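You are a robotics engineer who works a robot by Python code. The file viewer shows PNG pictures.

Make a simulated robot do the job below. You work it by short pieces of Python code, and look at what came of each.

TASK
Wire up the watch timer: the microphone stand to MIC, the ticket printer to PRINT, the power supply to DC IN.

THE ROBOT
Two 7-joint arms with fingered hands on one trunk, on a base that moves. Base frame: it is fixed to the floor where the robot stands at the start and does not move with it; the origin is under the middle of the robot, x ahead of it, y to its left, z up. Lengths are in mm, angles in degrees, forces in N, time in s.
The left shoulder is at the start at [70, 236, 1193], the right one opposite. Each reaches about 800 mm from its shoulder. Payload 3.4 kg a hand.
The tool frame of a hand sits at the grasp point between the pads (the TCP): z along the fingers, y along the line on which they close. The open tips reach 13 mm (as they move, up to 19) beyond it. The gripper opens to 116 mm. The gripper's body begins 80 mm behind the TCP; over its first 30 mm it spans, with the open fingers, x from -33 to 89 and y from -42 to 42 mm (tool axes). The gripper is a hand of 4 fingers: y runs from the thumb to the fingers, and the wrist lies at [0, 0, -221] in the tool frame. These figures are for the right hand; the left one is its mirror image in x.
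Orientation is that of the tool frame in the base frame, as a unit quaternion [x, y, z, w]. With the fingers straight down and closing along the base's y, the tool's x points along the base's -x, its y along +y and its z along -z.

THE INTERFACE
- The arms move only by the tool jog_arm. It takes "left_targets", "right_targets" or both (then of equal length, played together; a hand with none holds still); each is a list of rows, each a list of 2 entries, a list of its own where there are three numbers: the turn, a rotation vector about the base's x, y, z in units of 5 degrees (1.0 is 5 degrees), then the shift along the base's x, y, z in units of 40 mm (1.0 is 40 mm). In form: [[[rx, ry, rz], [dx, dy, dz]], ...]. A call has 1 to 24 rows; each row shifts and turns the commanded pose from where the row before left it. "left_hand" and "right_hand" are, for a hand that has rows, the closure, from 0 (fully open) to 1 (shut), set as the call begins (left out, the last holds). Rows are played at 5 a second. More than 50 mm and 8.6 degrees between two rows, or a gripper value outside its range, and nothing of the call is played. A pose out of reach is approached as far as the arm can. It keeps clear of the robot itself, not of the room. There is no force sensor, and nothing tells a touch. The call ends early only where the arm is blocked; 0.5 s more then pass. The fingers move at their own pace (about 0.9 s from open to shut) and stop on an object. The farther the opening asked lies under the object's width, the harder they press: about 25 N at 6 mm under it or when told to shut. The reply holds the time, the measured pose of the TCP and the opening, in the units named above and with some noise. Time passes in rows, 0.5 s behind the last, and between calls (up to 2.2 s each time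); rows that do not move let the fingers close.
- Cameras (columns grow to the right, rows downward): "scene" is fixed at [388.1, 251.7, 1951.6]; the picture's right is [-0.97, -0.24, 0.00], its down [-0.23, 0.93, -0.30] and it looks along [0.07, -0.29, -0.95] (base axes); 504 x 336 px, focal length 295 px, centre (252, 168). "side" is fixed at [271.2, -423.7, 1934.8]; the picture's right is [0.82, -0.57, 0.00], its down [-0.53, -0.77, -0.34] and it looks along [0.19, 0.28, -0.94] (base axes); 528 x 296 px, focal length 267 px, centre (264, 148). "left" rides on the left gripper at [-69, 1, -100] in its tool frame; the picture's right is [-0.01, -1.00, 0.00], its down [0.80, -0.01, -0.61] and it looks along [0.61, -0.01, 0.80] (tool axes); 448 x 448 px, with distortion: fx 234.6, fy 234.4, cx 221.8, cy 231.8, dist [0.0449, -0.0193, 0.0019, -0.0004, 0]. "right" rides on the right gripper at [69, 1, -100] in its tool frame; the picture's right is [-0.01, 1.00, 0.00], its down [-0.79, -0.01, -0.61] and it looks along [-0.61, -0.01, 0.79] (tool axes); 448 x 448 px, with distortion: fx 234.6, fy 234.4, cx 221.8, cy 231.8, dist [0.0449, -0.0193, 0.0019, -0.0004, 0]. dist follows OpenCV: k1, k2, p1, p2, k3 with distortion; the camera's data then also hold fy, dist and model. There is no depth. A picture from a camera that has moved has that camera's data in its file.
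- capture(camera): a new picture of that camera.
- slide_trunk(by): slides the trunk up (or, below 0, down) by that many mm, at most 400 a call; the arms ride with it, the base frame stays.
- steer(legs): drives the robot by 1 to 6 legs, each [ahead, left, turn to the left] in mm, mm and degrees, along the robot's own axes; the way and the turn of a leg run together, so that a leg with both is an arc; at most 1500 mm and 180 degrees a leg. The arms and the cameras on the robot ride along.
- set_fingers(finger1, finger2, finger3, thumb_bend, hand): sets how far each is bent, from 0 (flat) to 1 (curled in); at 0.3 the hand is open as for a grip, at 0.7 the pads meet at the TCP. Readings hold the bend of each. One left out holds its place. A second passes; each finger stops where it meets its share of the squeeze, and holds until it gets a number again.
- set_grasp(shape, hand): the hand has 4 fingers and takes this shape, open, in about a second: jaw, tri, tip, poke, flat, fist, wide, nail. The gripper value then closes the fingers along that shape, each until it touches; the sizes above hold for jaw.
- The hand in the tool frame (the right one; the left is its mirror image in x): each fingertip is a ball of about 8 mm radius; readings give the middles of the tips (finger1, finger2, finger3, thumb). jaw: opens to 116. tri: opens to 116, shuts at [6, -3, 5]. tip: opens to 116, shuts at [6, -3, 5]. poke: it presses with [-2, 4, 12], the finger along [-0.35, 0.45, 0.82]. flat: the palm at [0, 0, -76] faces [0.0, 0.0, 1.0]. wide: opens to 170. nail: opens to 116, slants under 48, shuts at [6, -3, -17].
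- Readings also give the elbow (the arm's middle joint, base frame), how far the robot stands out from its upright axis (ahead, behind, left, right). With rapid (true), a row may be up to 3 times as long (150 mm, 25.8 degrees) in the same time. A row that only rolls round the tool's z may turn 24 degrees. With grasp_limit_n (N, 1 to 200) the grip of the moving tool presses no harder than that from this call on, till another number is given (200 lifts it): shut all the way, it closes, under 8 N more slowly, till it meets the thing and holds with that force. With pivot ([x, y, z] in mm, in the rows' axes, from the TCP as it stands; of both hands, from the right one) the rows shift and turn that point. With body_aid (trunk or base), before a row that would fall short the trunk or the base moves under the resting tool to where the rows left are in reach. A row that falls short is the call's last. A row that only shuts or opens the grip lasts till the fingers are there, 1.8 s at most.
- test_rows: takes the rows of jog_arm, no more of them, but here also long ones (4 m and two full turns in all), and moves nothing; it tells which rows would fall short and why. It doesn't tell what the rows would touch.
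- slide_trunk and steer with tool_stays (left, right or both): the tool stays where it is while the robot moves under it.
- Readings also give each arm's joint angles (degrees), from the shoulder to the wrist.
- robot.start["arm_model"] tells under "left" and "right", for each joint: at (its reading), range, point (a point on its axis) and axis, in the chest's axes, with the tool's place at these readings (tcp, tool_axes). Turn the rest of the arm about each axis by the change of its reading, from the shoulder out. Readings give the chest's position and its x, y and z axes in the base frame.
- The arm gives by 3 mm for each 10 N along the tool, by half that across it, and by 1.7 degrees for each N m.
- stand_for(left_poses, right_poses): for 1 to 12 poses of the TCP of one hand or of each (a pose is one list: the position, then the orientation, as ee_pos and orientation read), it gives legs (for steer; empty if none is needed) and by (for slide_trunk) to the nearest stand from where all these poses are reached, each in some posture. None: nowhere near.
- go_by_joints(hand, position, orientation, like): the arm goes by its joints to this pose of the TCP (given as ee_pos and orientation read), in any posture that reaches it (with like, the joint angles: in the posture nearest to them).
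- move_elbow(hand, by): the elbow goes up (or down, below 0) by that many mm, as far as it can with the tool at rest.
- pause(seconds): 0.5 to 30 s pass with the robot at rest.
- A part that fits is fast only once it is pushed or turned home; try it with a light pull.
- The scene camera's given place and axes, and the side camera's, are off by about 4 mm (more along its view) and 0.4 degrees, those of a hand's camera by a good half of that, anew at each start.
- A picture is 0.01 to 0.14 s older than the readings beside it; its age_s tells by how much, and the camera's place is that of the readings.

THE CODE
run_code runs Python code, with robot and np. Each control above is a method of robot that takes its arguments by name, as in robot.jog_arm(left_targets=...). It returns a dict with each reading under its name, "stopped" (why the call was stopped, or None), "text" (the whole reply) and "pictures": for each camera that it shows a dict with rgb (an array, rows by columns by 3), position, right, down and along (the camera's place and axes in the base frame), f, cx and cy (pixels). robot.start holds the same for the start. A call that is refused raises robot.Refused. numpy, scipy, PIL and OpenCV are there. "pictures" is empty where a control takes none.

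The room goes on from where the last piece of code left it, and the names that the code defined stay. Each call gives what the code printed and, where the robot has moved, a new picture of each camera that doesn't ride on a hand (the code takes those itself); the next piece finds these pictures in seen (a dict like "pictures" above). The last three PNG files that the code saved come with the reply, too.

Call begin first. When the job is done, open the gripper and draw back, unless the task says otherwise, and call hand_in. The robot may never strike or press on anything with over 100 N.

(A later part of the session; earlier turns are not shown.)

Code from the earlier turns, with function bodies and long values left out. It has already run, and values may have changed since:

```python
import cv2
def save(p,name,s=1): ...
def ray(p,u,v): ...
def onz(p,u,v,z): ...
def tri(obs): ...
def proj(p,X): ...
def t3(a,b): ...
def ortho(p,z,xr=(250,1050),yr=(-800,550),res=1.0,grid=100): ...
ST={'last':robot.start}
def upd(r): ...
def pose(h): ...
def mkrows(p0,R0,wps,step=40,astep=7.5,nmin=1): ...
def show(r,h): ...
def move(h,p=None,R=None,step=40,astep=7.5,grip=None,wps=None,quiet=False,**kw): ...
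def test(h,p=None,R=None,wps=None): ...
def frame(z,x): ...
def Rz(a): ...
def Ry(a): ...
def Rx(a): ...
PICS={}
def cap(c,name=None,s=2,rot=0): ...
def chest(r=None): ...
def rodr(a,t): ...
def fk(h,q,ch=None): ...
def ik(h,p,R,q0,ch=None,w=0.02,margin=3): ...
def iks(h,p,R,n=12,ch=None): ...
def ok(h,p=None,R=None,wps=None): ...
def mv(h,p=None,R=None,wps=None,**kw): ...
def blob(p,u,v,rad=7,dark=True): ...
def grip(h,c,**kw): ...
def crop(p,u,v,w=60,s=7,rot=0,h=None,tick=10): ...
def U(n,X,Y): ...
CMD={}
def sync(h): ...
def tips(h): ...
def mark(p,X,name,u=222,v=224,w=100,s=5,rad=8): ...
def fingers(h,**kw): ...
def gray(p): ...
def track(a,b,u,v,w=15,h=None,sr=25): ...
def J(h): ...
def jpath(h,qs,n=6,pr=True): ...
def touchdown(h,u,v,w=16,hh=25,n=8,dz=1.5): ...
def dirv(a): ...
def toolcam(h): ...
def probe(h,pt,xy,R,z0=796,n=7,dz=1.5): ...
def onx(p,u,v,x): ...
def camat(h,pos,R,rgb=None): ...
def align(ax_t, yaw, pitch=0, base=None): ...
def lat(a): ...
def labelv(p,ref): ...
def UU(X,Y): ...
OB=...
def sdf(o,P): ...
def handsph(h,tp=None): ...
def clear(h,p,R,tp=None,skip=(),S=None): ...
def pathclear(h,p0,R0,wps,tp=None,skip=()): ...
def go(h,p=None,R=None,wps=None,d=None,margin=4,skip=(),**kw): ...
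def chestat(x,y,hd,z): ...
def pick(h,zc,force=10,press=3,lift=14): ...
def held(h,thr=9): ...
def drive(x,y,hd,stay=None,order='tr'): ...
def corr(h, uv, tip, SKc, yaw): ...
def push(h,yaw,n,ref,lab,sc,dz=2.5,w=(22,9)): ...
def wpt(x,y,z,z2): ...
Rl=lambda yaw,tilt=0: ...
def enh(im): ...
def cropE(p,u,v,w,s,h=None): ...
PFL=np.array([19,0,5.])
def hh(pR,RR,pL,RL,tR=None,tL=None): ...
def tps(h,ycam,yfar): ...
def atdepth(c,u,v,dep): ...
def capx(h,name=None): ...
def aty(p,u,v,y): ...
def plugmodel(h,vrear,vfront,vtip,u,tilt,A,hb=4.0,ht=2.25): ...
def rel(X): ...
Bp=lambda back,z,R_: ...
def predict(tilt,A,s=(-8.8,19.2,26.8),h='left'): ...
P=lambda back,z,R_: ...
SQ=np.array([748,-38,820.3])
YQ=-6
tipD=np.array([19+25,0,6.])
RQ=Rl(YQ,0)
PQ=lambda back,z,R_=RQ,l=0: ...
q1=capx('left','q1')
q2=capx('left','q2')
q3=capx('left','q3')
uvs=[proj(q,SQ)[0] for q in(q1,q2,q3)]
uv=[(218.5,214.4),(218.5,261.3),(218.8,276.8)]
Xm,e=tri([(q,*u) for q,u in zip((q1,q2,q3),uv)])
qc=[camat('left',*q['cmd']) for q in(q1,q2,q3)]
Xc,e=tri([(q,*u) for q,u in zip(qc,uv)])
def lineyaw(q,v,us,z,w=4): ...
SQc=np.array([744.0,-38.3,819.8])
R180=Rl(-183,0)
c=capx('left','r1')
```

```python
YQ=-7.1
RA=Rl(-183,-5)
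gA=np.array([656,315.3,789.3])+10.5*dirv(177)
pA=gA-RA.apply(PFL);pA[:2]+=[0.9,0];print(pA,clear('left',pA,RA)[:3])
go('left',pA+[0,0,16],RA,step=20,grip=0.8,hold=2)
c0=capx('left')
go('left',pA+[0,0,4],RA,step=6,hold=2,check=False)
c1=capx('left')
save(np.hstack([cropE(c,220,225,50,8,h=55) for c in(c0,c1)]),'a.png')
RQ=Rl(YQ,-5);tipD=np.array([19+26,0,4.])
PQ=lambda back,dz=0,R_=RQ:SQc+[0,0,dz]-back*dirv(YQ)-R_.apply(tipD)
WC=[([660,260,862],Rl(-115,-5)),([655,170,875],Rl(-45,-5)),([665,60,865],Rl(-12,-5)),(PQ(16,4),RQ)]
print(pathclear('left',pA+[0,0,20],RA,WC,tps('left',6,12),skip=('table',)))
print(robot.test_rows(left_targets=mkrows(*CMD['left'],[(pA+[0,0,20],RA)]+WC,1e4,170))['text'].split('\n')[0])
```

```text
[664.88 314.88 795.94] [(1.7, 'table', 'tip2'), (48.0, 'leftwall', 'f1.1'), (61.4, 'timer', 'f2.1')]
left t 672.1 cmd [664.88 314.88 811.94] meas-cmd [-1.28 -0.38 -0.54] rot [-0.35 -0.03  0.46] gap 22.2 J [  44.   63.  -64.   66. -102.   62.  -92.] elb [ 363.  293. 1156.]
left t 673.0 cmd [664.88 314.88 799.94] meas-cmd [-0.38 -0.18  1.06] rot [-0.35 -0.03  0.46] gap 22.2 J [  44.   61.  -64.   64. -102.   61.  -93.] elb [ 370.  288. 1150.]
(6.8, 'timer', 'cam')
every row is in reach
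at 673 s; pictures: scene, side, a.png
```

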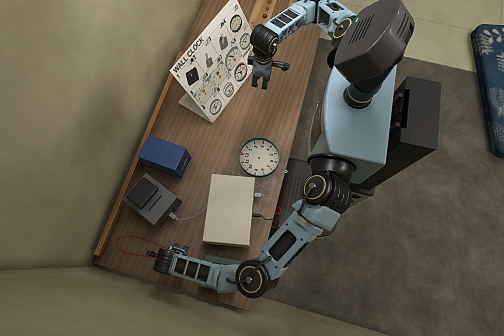

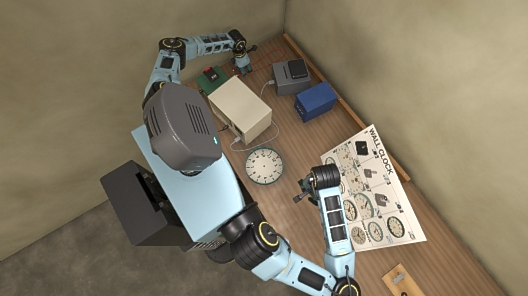

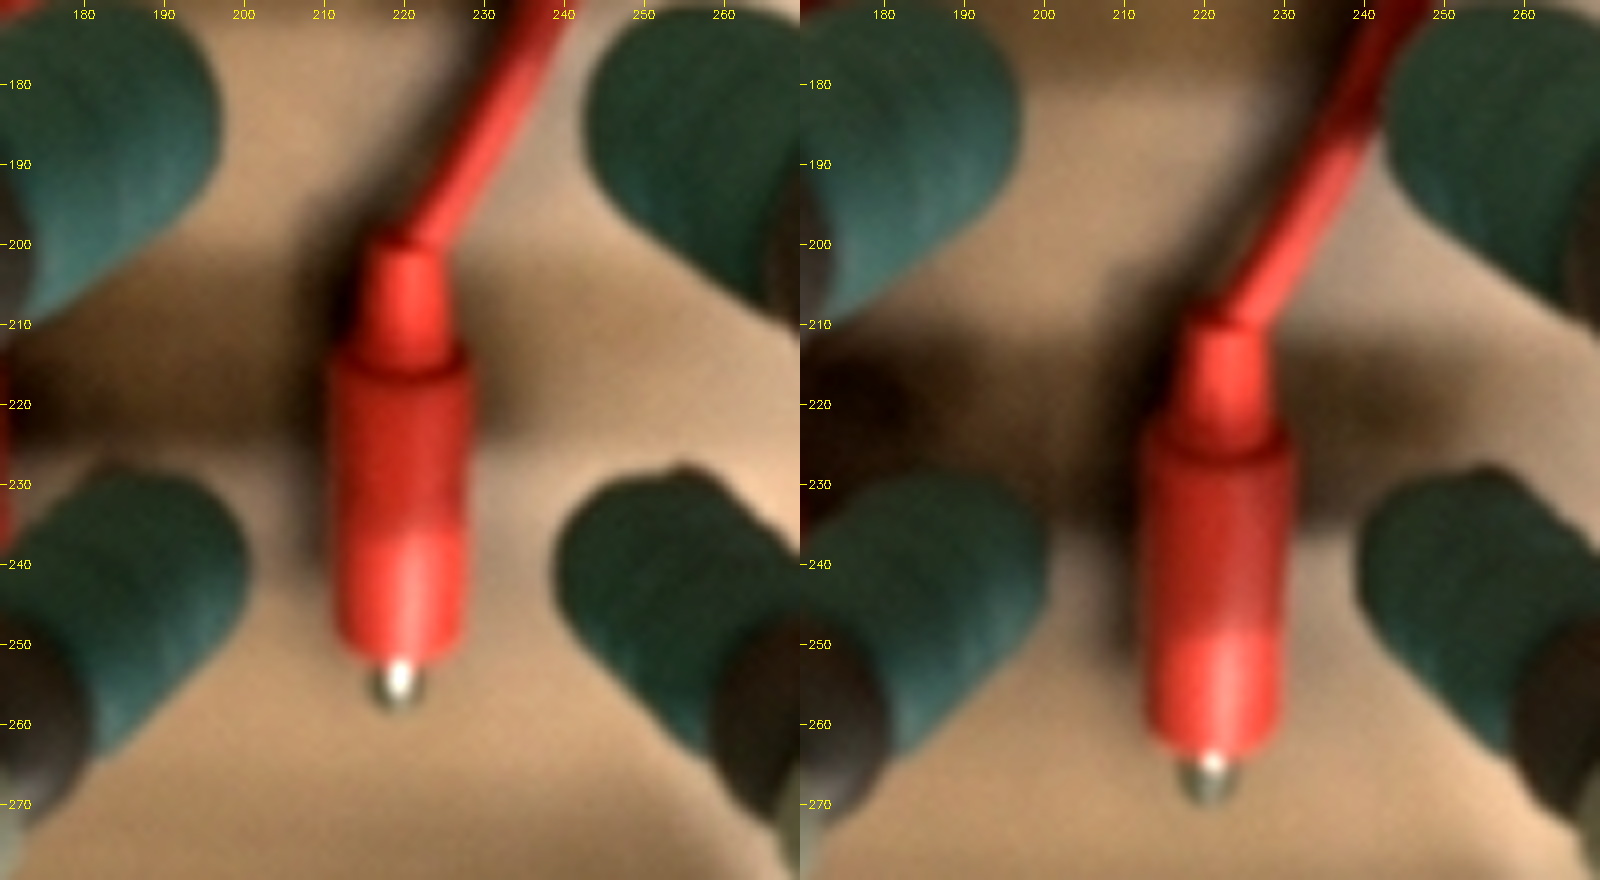

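```python
WC=[([660,260,866],Rl(-115,-5)),([657,170,882],Rl(-45,-5)),([667,60,872],Rl(-12,-5)),(PQ(16,3),RQ)]
go('left',[pA[0],pA[1]-1.0,795.3],step=4,hold=2,check=False)
p0=cap('left')
grip('left',1.0,grasp_limit_n=10);r=upd(robot.pause(seconds=0.5));print(r['left_fingertips'])
p1=cap('left')
go('left',d=[0,0,-3.5],step=4,hold=1,check=False)
go('left',d=[0,0,22],step=7,check=False);print(ST['last']['left_fingertips'])
p2=cap('left');ims=[p0,p1,p2]
if held('left'):
    go('left',wps=WC,step=40,astep=8.4,hold=1,check=False);print(ST['last']['left_fingertips'])
    p3=capx('left','dq1');ims.append(p3)
    save(cropE(p3,220,250,36,12,h=50),'b.png')
save(np.hstack([cropE(p,220,240,35,6,h=50) for p in ims]),'a.png')
```

```text
left t 674.1 cmd [664.88 313.88 795.3 ] meas-cmd [-0.88 -0.38  0.3 ] rot [-0.23 -0.04  0.47] gap 22.3 J [  43.   61.  -65.   63. -102.   61.  -93.] elb [ 369.  290. 1150.]
left grip 1.0 gap 0.0 [0.69, 0.67, 0.68, 0.7] [[-18.8, 7.9, 6.0], [19.0, 13.4, 5.2], [18.8, -10.7, 4.0], [-19.1, -3.2, 5.9]]
[[-18.8, 7.9, 6.0], [18.4, 12.4, 4.9], [18.9, -9.3, 4.1], [-19.8, -2.9, 5.9]]
left t 678.1 cmd [664.88 313.88 791.8 ] meas-cmd [-1.68 -0.88  5.  ] rot [-0.23 -0.04  0.47] gap 0.0 J [  43.   60.  -65.   62. -102.   60.  -93.] elb [ 369.  286. 1148.]
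left t 680.0 cmd [664.88 313.88 813.8 ] meas-cmd [-1.38  0.12 -0.1 ] rot [-0.23 -0.04  0.47] gap 0.0 J [  44.   63.  -64.   67. -102.   62.  -91.] elb [ 362.  293. 1160.]
[[-18.5, 7.0, 6.4], [18.5, 5.5, 2.2], [18.9, -3.9, 2.0], [-19.9, -3.6, 4.8]]
at 680 s; pictures: scene, side, a.png
```

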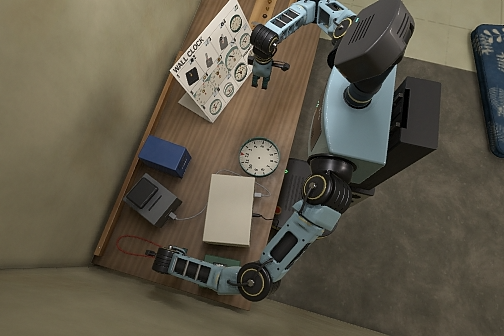

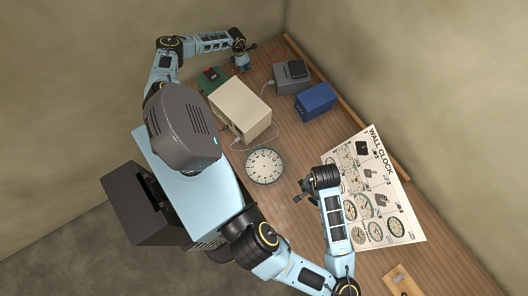

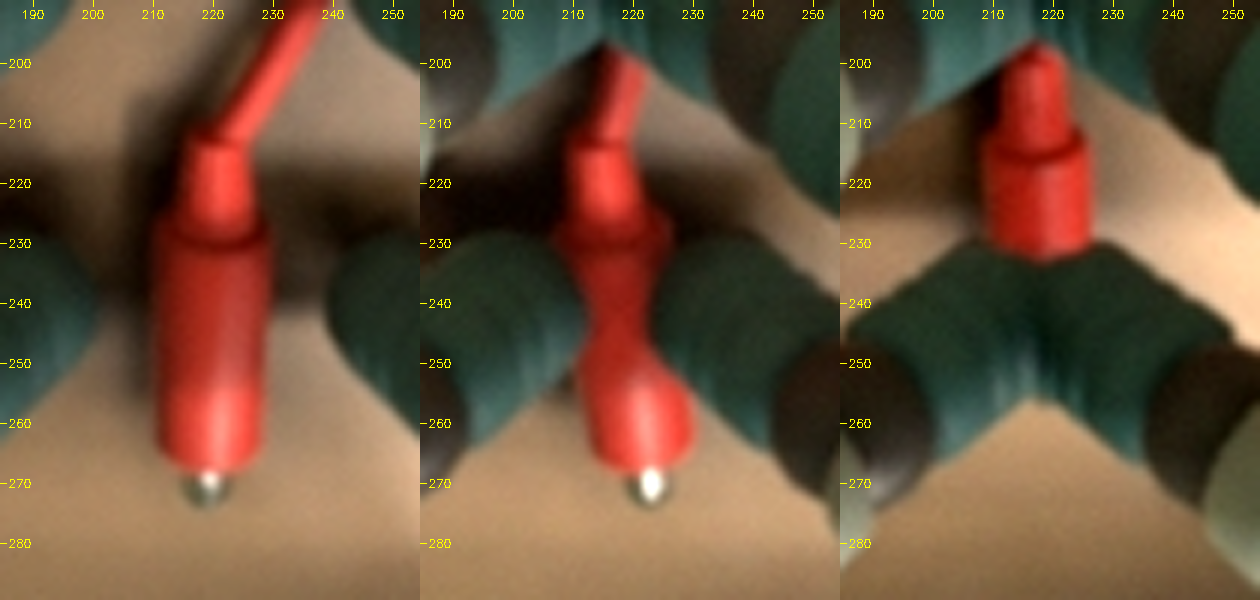

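```python
go('left',[665,314,850],R180,step=20,grip=0.74,grasp_limit_n=200,hold=1)
c=capx('left','r2')
r=upd(robot.set_grasp(shape='nail',hand='left'));print(r['left_fingertips'],r['left_finger_gap'])
ims=[]
for g in(0.6,0.72,0.8,0.88,1.0):
    r=grip('left',g);ims.append(cap('left'))
save(np.hstack([p['rgb'][100:360,90:350] for p in ims]),'a.png',1.5)
save(ortho(c,786.5,(590,700),(290,390),0.125,10),'b.png')
```

```text
left t 681.0 cmd [665. 314. 850.] meas-cmd [-1.5  0.1  2.1] rot [-0.23 -0.11  0.36] gap 31.3 J [  49.   63.  -64.   67. -102.   73.  -92.] elb [ 370.  296. 1168.]
[[-19.1, 63.9, 4.8], [19.0, 63.6, 4.9], [18.9, -63.7, 5.1], [-19.6, -64.4, 3.8]] 115.0
left grip 0.6 gap 46.5 [0.59, 0.59, 0.59, 0.48] [[-19.3, 27.8, -14.0], [19.1, 27.9, -14.3], [18.7, -27.8, -14.0], [-18.4, -27.8, -14.1]]
left grip 0.72 gap 31.6 [0.63, 0.63, 0.63, 0.48] [[-19.0, 23.8, -17.2], [19.8, 24.2, -16.5], [18.7, -23.7, -17.6], [-19.0, -23.8, -17.0]]
left grip 0.8 gap 22.7 [0.67, 0.67, 0.67, 0.48] [[-19.1, 18.4, -17.6], [19.0, 19.1, -17.5], [18.8, -18.4, -17.1], [-18.7, -20.3, -17.0]]
left grip 0.88 gap 12.8 [0.72, 0.72, 0.72, 0.48] [[-19.2, 13.1, -18.5], [18.8, 13.8, -17.9], [18.8, -13.4, -18.1], [-18.9, -15.5, -17.1]]
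left grip 1.0 gap 0.0 [0.77, 0.77, 0.77, 0.56] [[-19.2, 4.9, -18.3], [19.6, 5.5, -17.8], [18.9, -5.5, -17.7], [-18.4, -4.7, -19.0]]
at 689 s; pictures: scene, side, a.png, b.png
```

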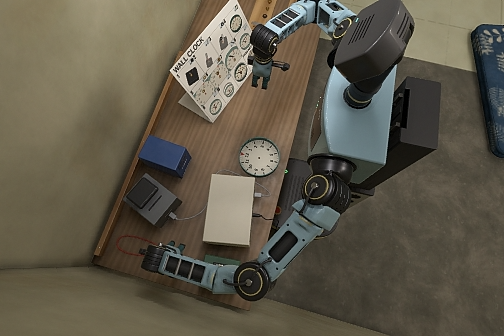

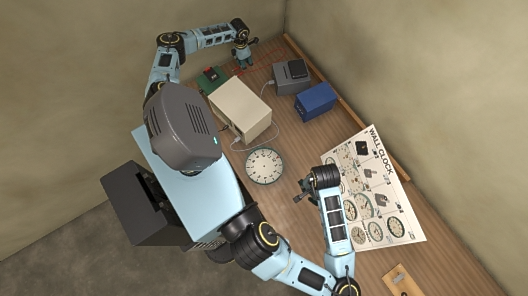

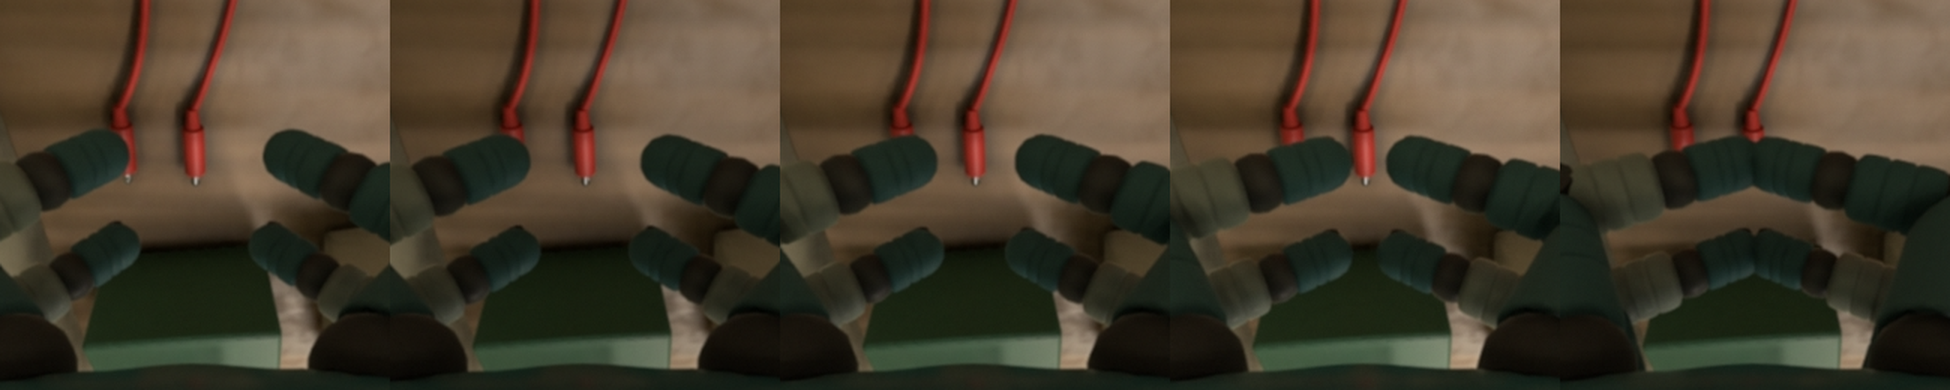

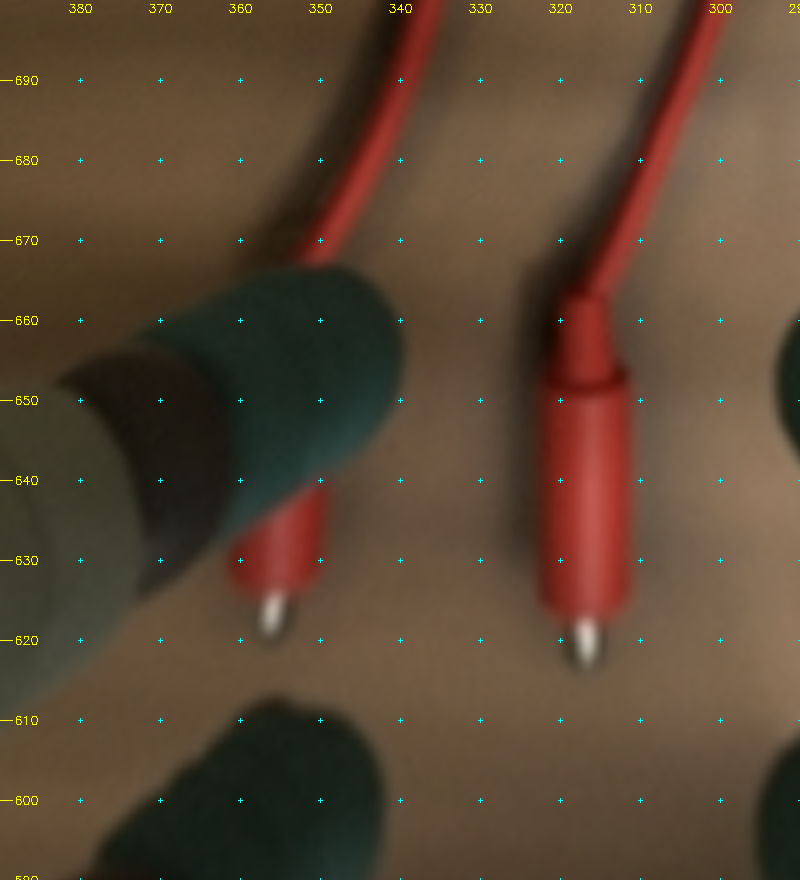

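```python
r=upd(robot.set_grasp(shape='jaw',hand='left'));grip('left',0.8)
RA=Rl(-180,-5)
gA=np.array([653.5,316.8,789.3])+11*dirv(180)
pA=gA-RA.apply(PFL);pA[:2]+=[1.2,-0.6]
go('left',pA+[0,0,12],RA,step=20,hold=1)
go('left',[pA[0],pA[1],794.3],step=5,hold=2,check=False)
ims=[cap('left')]
grip('left',0.885)
ims.append(cap('left'))
grip('left',1.0,grasp_limit_n=4);r=upd(robot.pause(seconds=0.5));print(r['left_fingertips'],pose('left')[0])
ims.append(cap('left'))
go('left',d=[0,0,8],step=4,check=False);print(ST['last']['left_fingertips']);ims.append(cap('left'))
for k in range(2):
    r=upd(robot.pause(seconds=4));print(r['left_fingertips']);ims.append(cap('left'))
save(np.hstack([cropE(p,220,240,25,6,h=50) for p in ims]),'a.png')
```

```text
left grip 0.8 gap 23.2 [0.62, 0.63, 0.63, 0.62] [[-19.0, 18.8, 5.4], [18.8, 19.1, 4.1], [18.9, -19.1, 4.3], [-18.3, -19.4, 4.5]]
left t 693.1 cmd [662.19 316.2  807.94] meas-cmd [-1.29 -0.2   1.66] rot [-0.11  0.19 -0.12] gap 23.4 J [  43.   63.  -64.   67. -102.   62.  -89.] elb [ 360.  292. 1155.]
left t 694.1 cmd [662.19 316.2  794.3 ] meas-cmd [-0.99  0.1   2.  ] rot [-0.11  0.19 -0.12] gap 23.4 J [  43.   61.  -64.   64. -102.   61.  -90.] elb [ 364.  292. 1145.]
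left grip 0.885 gap 13.8 [0.67, 0.65, 0.66, 0.65] [[-18.3, 12.6, 4.4], [18.8, 14.9, 5.6], [18.5, -15.4, 4.9], [-18.1, -15.0, 4.2]]
left grip 1.0 gap 0.1 [0.71, 0.67, 0.68, 0.71] [[-18.3, 5.8, 4.0], [18.8, 10.9, 5.0], [19.6, -11.2, 4.8], [-19.5, -5.9, 3.2]]
[[-18.3, 5.8, 4.0], [18.8, 10.9, 5.0], [19.6, -11.2, 4.8], [-19.5, -5.9, 3.2]] [660.2 314.8 796. ]
left t 697.7 cmd [662.19 316.2  802.3 ] meas-cmd [-1.29 -1.6   1.5 ] rot [-0.    0.19 -0.  ] gap 0.1 J [  43.   62.  -64.   66. -102.   61.  -89.] elb [ 364.  290. 1152.]
[[-18.3, 5.8, 4.0], [18.8, 10.9, 5.0], [19.6, -11.2, 4.8], [-19.5, -5.9, 3.2]]
[[-18.3, 5.8, 4.0], [18.8, 10.9, 5.0], [19.6, -11.2, 4.8], [-19.5, -5.9, 3.2]]
[[-18.3, 5.8, 4.0], [18.8, 10.9, 5.0], [19.6, -11.2, 4.8], [-19.5, -5.9, 3.2]]
at 706 s; pictures: scene, side, a.png
```

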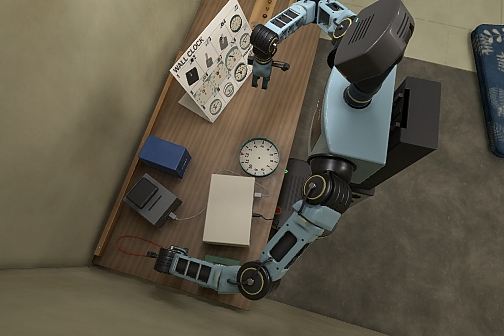

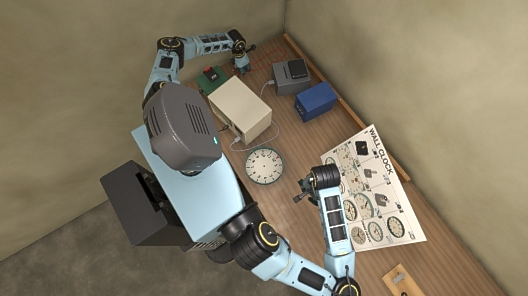

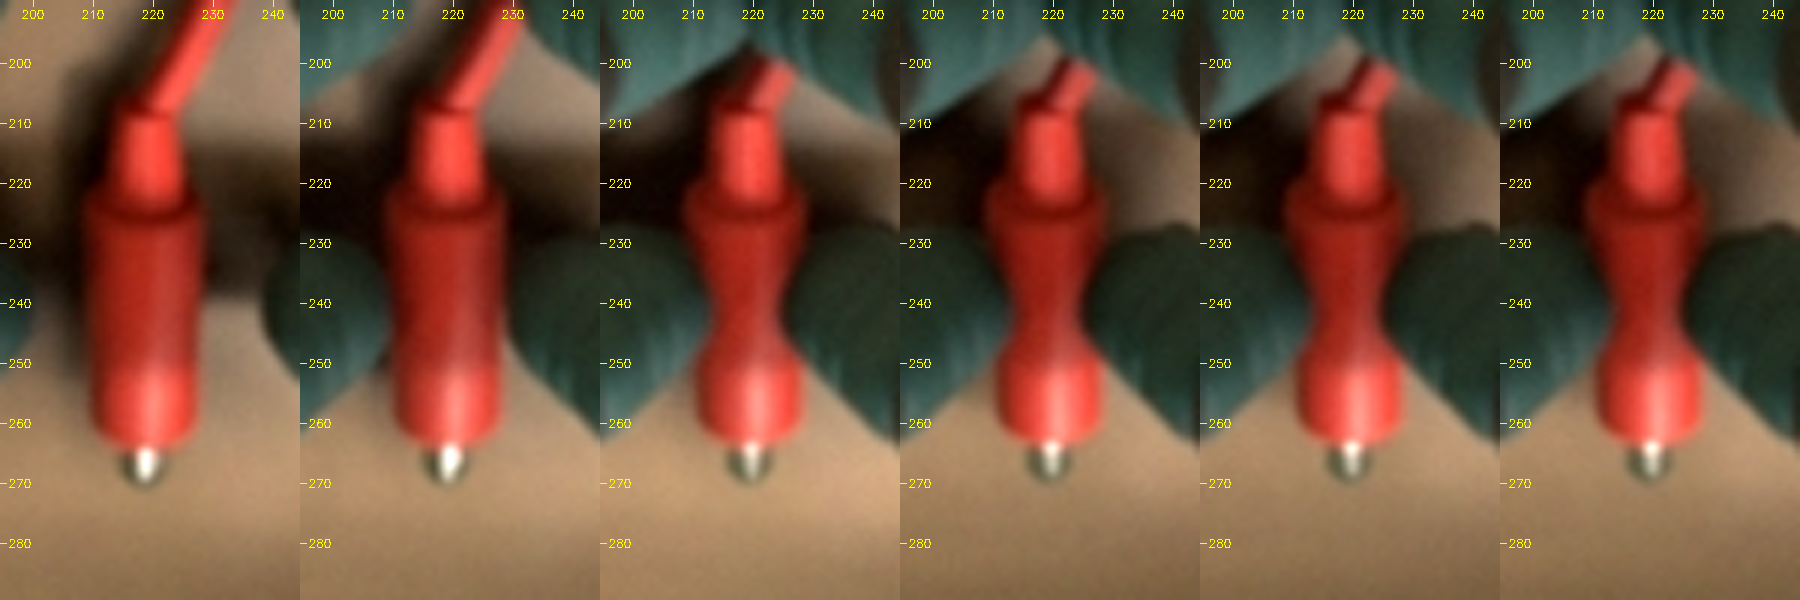

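```python
cm=camat('left',np.array([0,0,796.]),Rl(0,-5))
pts=[Rl(0,-5).inv().apply(onz(cm,u,v,z)-[0,0,796]) for u,v,z in((219.2,225,792),(219.7,263.3,792),(219.7,270.3,788.3))];print(np.array(pts))
tipD=Rl(0,-5).inv().apply(np.r_[onz(cm,219.7,270.3,788.3)[:2]+[0.8,0],786.5-796]);print(tipD)
PQ=lambda back,dz=0,R_=RQ:SQc+[0,0,dz]-back*dirv(YQ)-R_.apply(tipD)
refp=ims[-1]
WC=[([662,312,835],RA),([660,260,866],Rl(-115,-5)),([657,170,882],Rl(-45,-5)),([667,60,872],Rl(-12,-5)),(PQ(14,1),RQ)]
go('left',wps=WC,step=30,astep=7,hold=2);print(ST['last']['left_fingertips'])
c=capx('left','dq1')
save(np.hstack([cv2.resize(c['rgb'],(896,896),interpolation=cv2.INTER_CUBIC),cropE(c,220,250,30,10,h=44.8)[:896]]) if False else cropE(c,220,250,36,10,h=50),'b.png')
save(c['rgb'],'a.png',2)
```

```text
[[ 4.62  0.18  3.61]
 [32.33 -0.18  1.19]
 [41.69 -0.18  4.08]]
[42.64 -0.18  5.81]
left t 714.0 cmd [688.43 -31.56 830.3 ] meas-cmd [0.17 0.06 1.1 ] rot [ 0.15 -0.07  0.09] gap 0.1 J [  50.   23.  -64.   71. -124.   89.  124.] elb [ 462.  144. 1093.]
[[-18.3, 5.8, 4.0], [18.8, 6.5, 4.7], [19.6, -6.0, 4.4], [-19.5, -5.9, 3.2]]
at 714 s; pictures: scene, side, b.png, a.png
```

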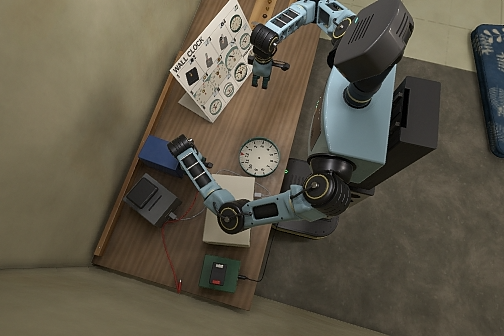

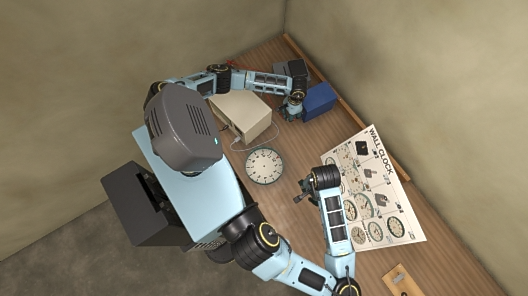

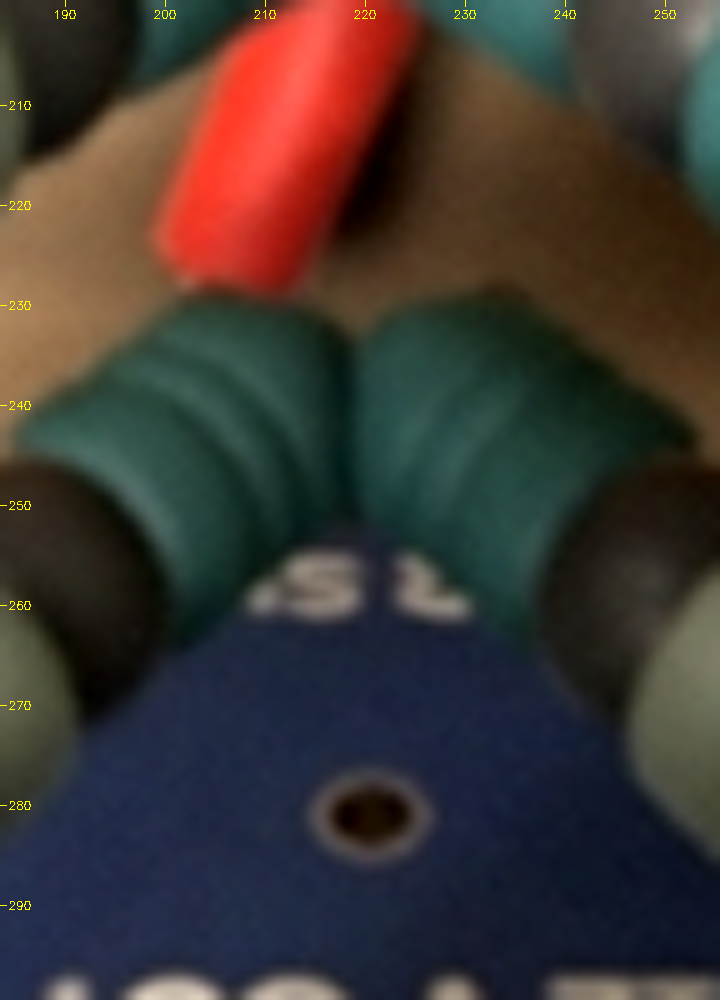

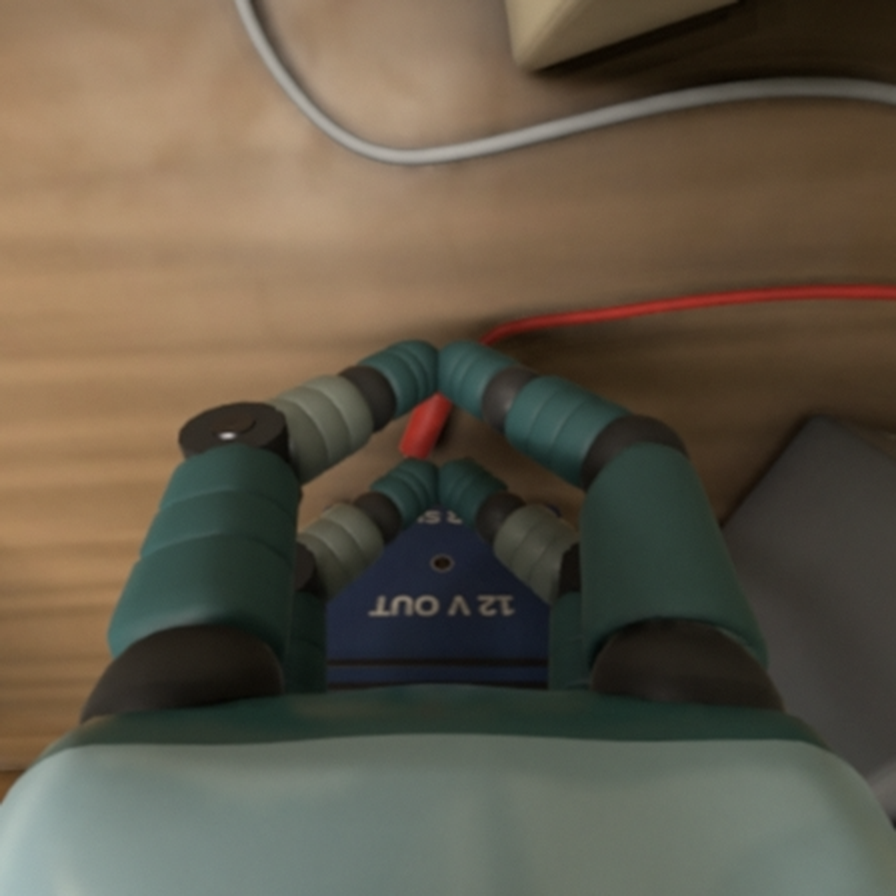

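```python
go('left',[690,-30,870],Rl(-20,-5),step=20,grip=0.76,grasp_limit_n=200,hold=2)
c=capx('left','ra');s=cap('scene')
save(c['rgb'],'a.png',2)
save(ortho(c,786.5,(660,760),(-80,20),0.125,10),'b.png')
save(ortho(s,786,(520,960),(-120,470),0.5,50),'c.png')
```

```text
left t 715.0 cmd [690. -30. 870.] meas-cmd [-0.8  0.4  0.9] rot [ 0.04 -0.12  0.28] gap 26.0 J [  54.   26.  -64.   77. -122.   94.  114.] elb [ 465.  156. 1109.]
at 715 s; pictures: scene, side, a.png, b.png, c.png
```

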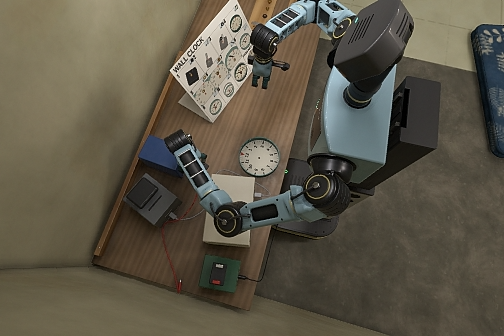

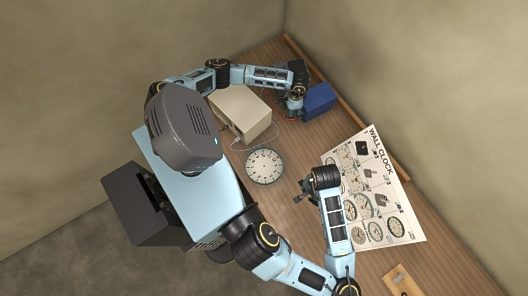

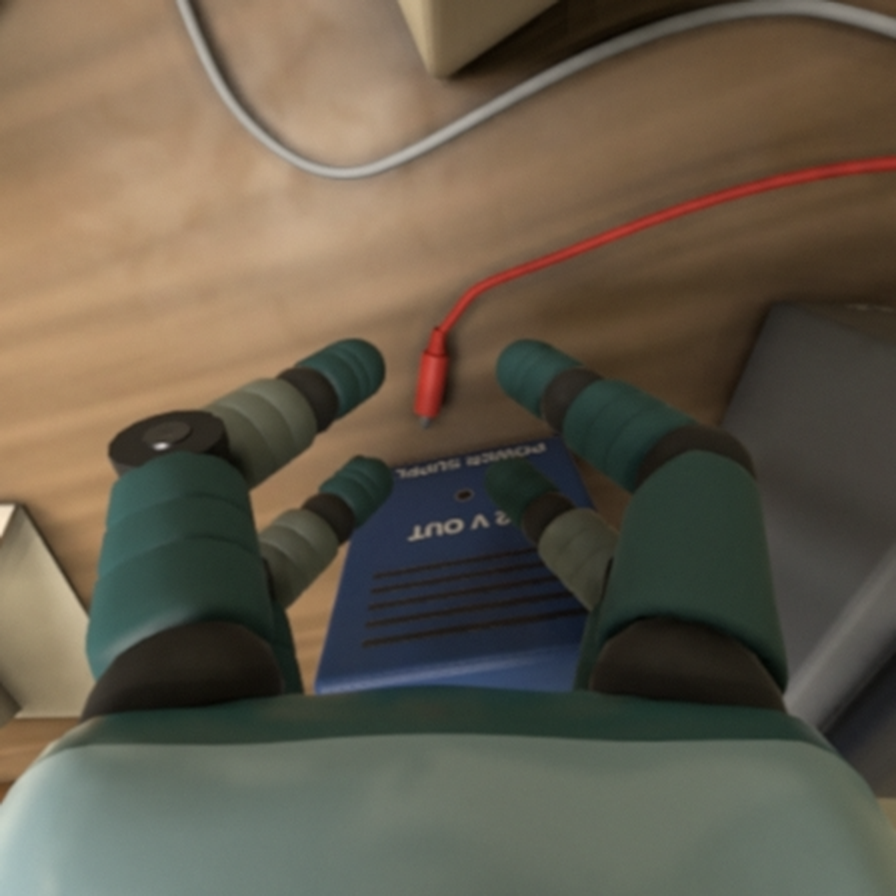

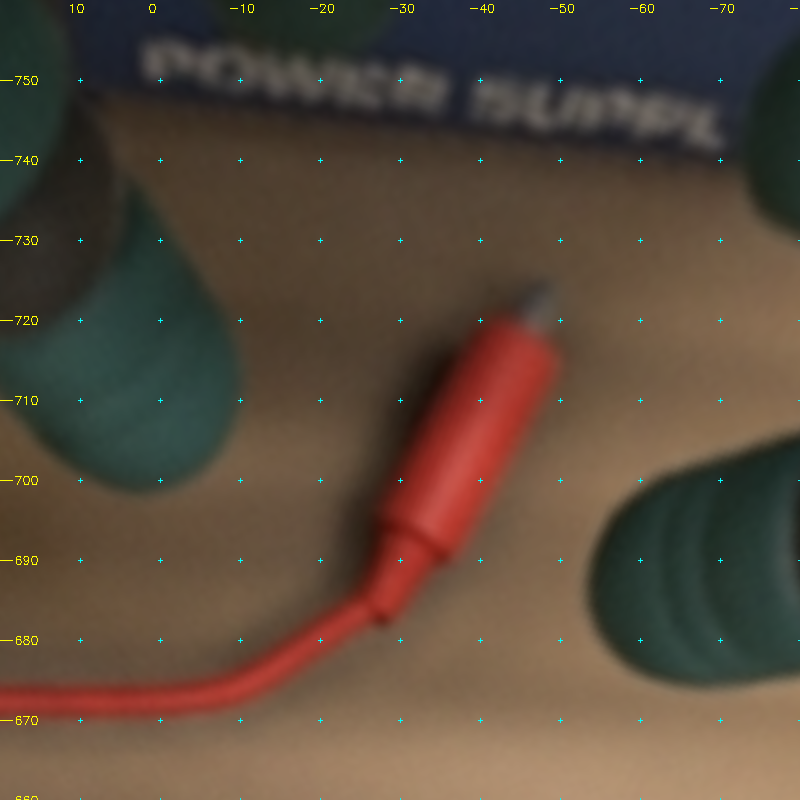

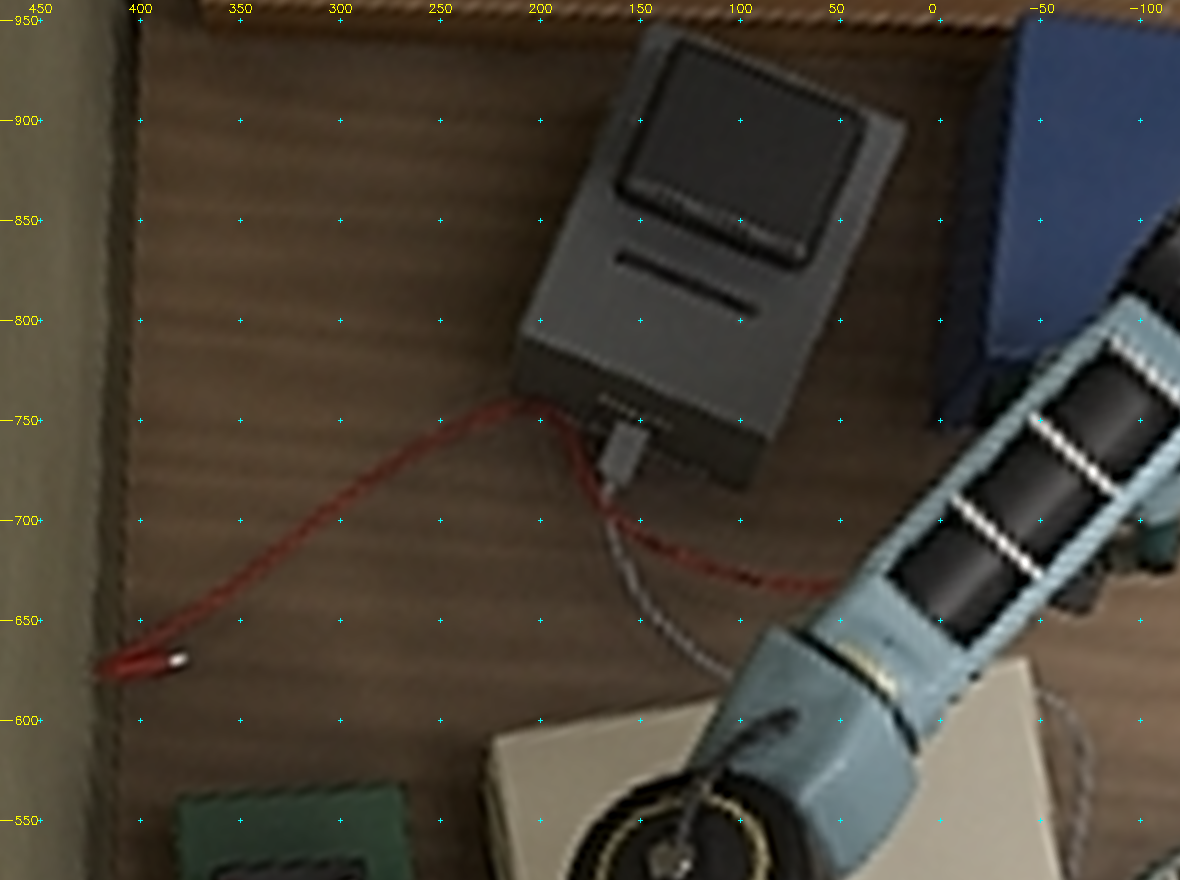

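```python
dq=PICS['dq1'];print('socket',onz(camat('left',*dq['cmd']),220.6,281.1,819.2),onz(dq,220.6,281.1,820.3))
print('timer corner',onz(c,220,38,783),onz(dq,264,34,783))
cc=camat('left',*c['cmd'])
save(cropE(c,215,190,25,14,h=32),'a.png')
ya=-28.5;gA=np.array([693.5,-32,789.3])+11*dirv(ya)
for yw in(-28.5,-24,-20):
    for tl_ in(-3,-5,-7,-10):
        R_=Rl(yw,tl_);p=gA-R_.apply(PFL);print(yw,tl_,clear('left',p,R_,tps('left',17,17),skip=('table',))[:2])
```

```text
socket [742.28 -37.44 819.2 ] [740.95 -36.92 820.3 ]
timer corner [607.98   0.65 783.  ] [607.63   0.74 783.  ]
-28.5 -3 [(1.1, 'timer', 'cam'), (5.9, 'psu', 'f2.1')]
-28.5 -5 [(4.6, 'psu', 'f2.1'), (4.8, 'timer', 'cam')]
-28.5 -7 [(2.9, 'psu', 'palm'), (8.7, 'timer', 'cam')]
-28.5 -10 [(-2.2, 'psu', 'palm'), (14.8, 'timer', 'cam')]
-24 -3 [(-0.5, 'timer', 'cam'), (8.2, 'psu', 'lamp')]
-24 -5 [(3.5, 'timer', 'cam'), (5.3, 'psu', 'lamp')]
-24 -7 [(2.9, 'psu', 'lamp'), (7.7, 'timer', 'cam')]
-24 -10 [(-0.6, 'psu', 'palm'), (14.1, 'timer', 'cam')]
-20 -3 [(0.5, 'timer', 'cam'), (7.9, 'psu', 'lamp')]
-20 -5 [(4.3, 'timer', 'cam'), (5.1, 'psu', 'lamp')]
-20 -7 [(2.8, 'psu', 'lamp'), (8.3, 'timer', 'cam')]
-20 -10 [(0.4, 'psu', 'lamp'), (14.6, 'timer', 'cam')]
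at 715 s; pictures: a.png
```

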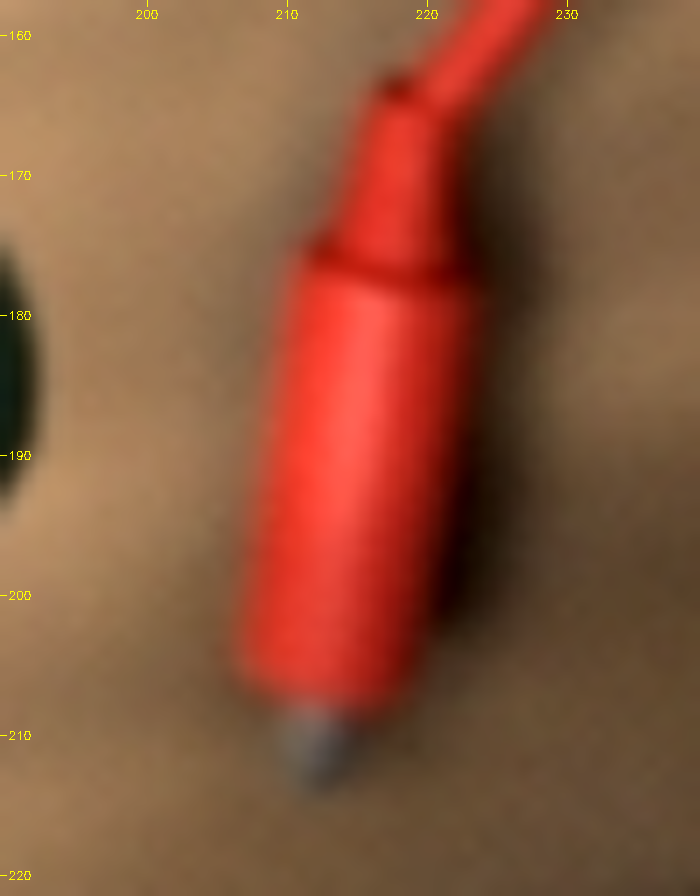

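```python
SQc=np.array([742.5,-37.6,819.2]);OB['psu']['c']=[742.5+79*np.cos(np.radians(7)),-37.6-79*np.sin(np.radians(7))];OB['psu']['yaw']=-7.1
rr=onz(cc,217.2,177.8,792);ff=onz(cc,212.5,208,792);print(rr,ff,np.degrees(np.arctan2(*(ff-rr)[[1,0]])))
ya=-28
RA=Rl(ya,-5);gA=np.r_[rr[:2],789.3]+10*dirv(ya);pA=gA-RA.apply(PFL);print(pA,clear('left',pA,RA,tps('left',16,16))[:3])
go('left',pA+[0,0,50],RA,step=20,grip=0.84,hold=1,margin=1)
go('left',pA+[0,0,8],RA,step=10,hold=2,margin=1)
c=capx('left');save(cropE(c,220,235,45,9,h=55),'b.png')
```

```text
[692.14 -33.37 792.  ] [716.73 -46.86 792.  ] -28.743868883760605
[684.64 -29.39 795.94] [(1.3, 'table', 'tip1'), (2.5, 'timer', 'cam'), (6.2, 'psu', 'lamp')]
left t 716.2 cmd [684.64 -29.39 845.94] meas-cmd [-1.64 -0.11  0.26] rot [ 0.18  0.04 -0.05] gap 19.1 J [  52.   25.  -66.   75. -122.   91.  106.] elb [ 465.  155. 1103.]
left t 717.7 cmd [684.64 -29.39 803.94] meas-cmd [-0.24  1.49  1.96] rot [0.13 0.28 0.21] gap 18.8 J [  50.   23.  -68.   69. -124.   86.  104.] elb [ 462.  142. 1092.]
at 718 s; pictures: scene, side, b.png
```

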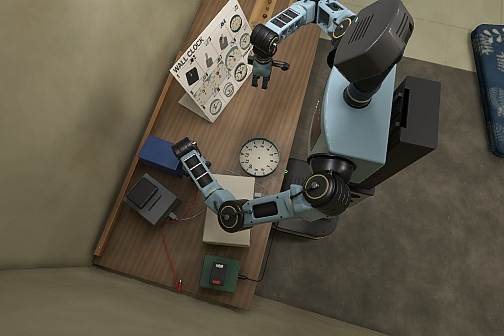

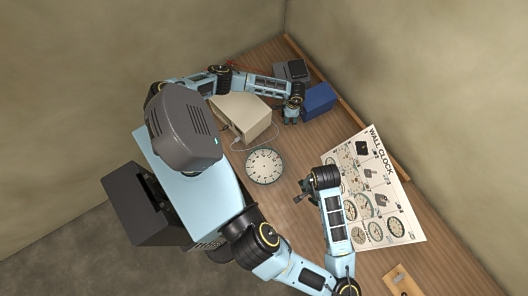

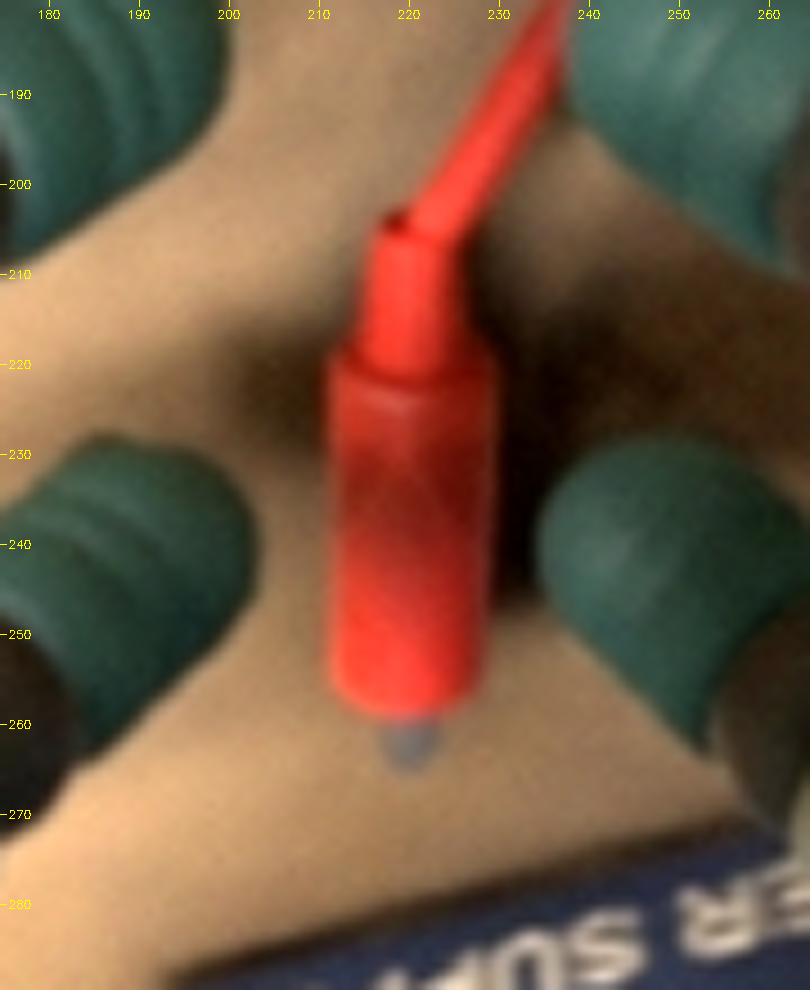

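```python
def redfront(p,v0=250,v1=290):
    a=p['rgb'].astype(float);m=np.clip((a[...,0]-1.7*a[...,1])/(0.3*a[...,0]+10),0,1)
    sub=m[v0:v1,200:242];rows=sub.sum(1);k=np.where(rows>5)[0].max()
    uc=(sub[k-9:k-3]*np.arange(200,242)).sum()/sub[k-9:k-3].sum()
    col=m[v0+k-4:v0+k+5,int(round(uc))-2:int(round(uc))+3].mean(1);vf=v0+k-4.5+(col/col[:2].mean()).clip(0,1).sum()
    return uc,vf
print('test',redfront(refp),redfront(c,245))
def tipfrom(p,tilt=-5,zt=796.):
    u,vf=redfront(p);cm=camat('left',np.array([0,0,zt]),Rl(0,tilt));X=onz(cm,u,vf,792)
    return Rl(0,tilt).inv().apply(np.array([X[0]+9.9,X[1],786.5-zt])),(u,vf)
print(tipfrom(refp))
go('left',np.r_[(pA+0.6*lat(ya))[:2],793.7],step=5,hold=2,check=False,margin=1)
grip('left',0.885);p0=cap('left')
grip('left',1.0,grasp_limit_n=4);r=upd(robot.pause(seconds=0.5));print(r['left_fingertips'],pose('left')[0])
p1=cap('left');tipD,uvf=tipfrom(p1);print(tipD,uvf)
PQ=lambda back,dz=0,R_=RQ:SQc+[0,0,dz]-back*dirv(YQ)-R_.apply(tipD)
print(clear('left',PQ(7),RQ)[:2])
go('left',wps=[(CMD['left'][0]+[0,0,10],RA),(PQ(7),RQ)],step=10,astep=6,hold=1,check=False,margin=1);print(ST['last']['left_fingertips'])
p2=capx('left','dq2');print(redfront(p2))
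save(np.hstack([cropE(p,220,250,28,10,h=48) for p in(p0,p1,p2)]),'a.png')
```

```text
test (np.float64(219.14737246895174), np.float64(262.560675841773)) (np.float64(219.78599908087637), np.float64(258.9024306820964))
(array([42.08,  0.17,  5.85]), (np.float64(219.14737246895174), np.float64(262.560675841773)))
left t 718.8 cmd [684.92 -28.86 793.7 ] meas-cmd [-0.02 -0.74  2.9 ] rot [ 0.04 -0.05  0.09] gap 19.1 J [  50.   22.  -69.   67. -125.   84.  103.] elb [ 462.  137. 1088.]
left grip 0.885 gap 13.7 [0.67, 0.64, 0.65, 0.65] [[-18.5, 14.1, 4.3], [19.6, 15.9, 4.4], [18.6, -15.5, 5.8], [-19.5, -13.4, 4.4]]
left grip 1.0 gap 0.0 [0.7, 0.67, 0.68, 0.7] [[-19.6, 5.9, 5.9], [20.2, 11.9, 5.2], [18.8, -10.9, 5.2], [-18.9, -4.9, 6.2]]
[[-19.4, 7.1, 5.3], [20.2, 11.9, 5.2], [18.8, -10.9, 5.2], [-19.9, -6.0, 5.4]] [685.1 -29.4 796.8]
[47.77 -1.46  5.36] (np.float64(221.70230040371212), np.float64(269.540198067255))
[(16.7, 'psu', 'f1.0'), (17.6, 'timer', 'cam')]
left t 723.6 cmd [688.61 -32.36 828.7 ] meas-cmd [0.19 0.26 0.4 ] rot [ 0.15  0.04 -0.02] gap 0.0 J [  50.   23.  -64.   71. -124.   89.  123.] elb [ 463.  144. 1095.]
[[-19.1, 6.4, 6.4], [20.2, 11.9, 5.2], [18.8, -10.9, 5.2], [-19.9, -6.0, 5.4]]
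(np.float64(220.3029881182529), np.float64(268.8583066010243))
at 724 s; pictures: scene, side, a.png
```

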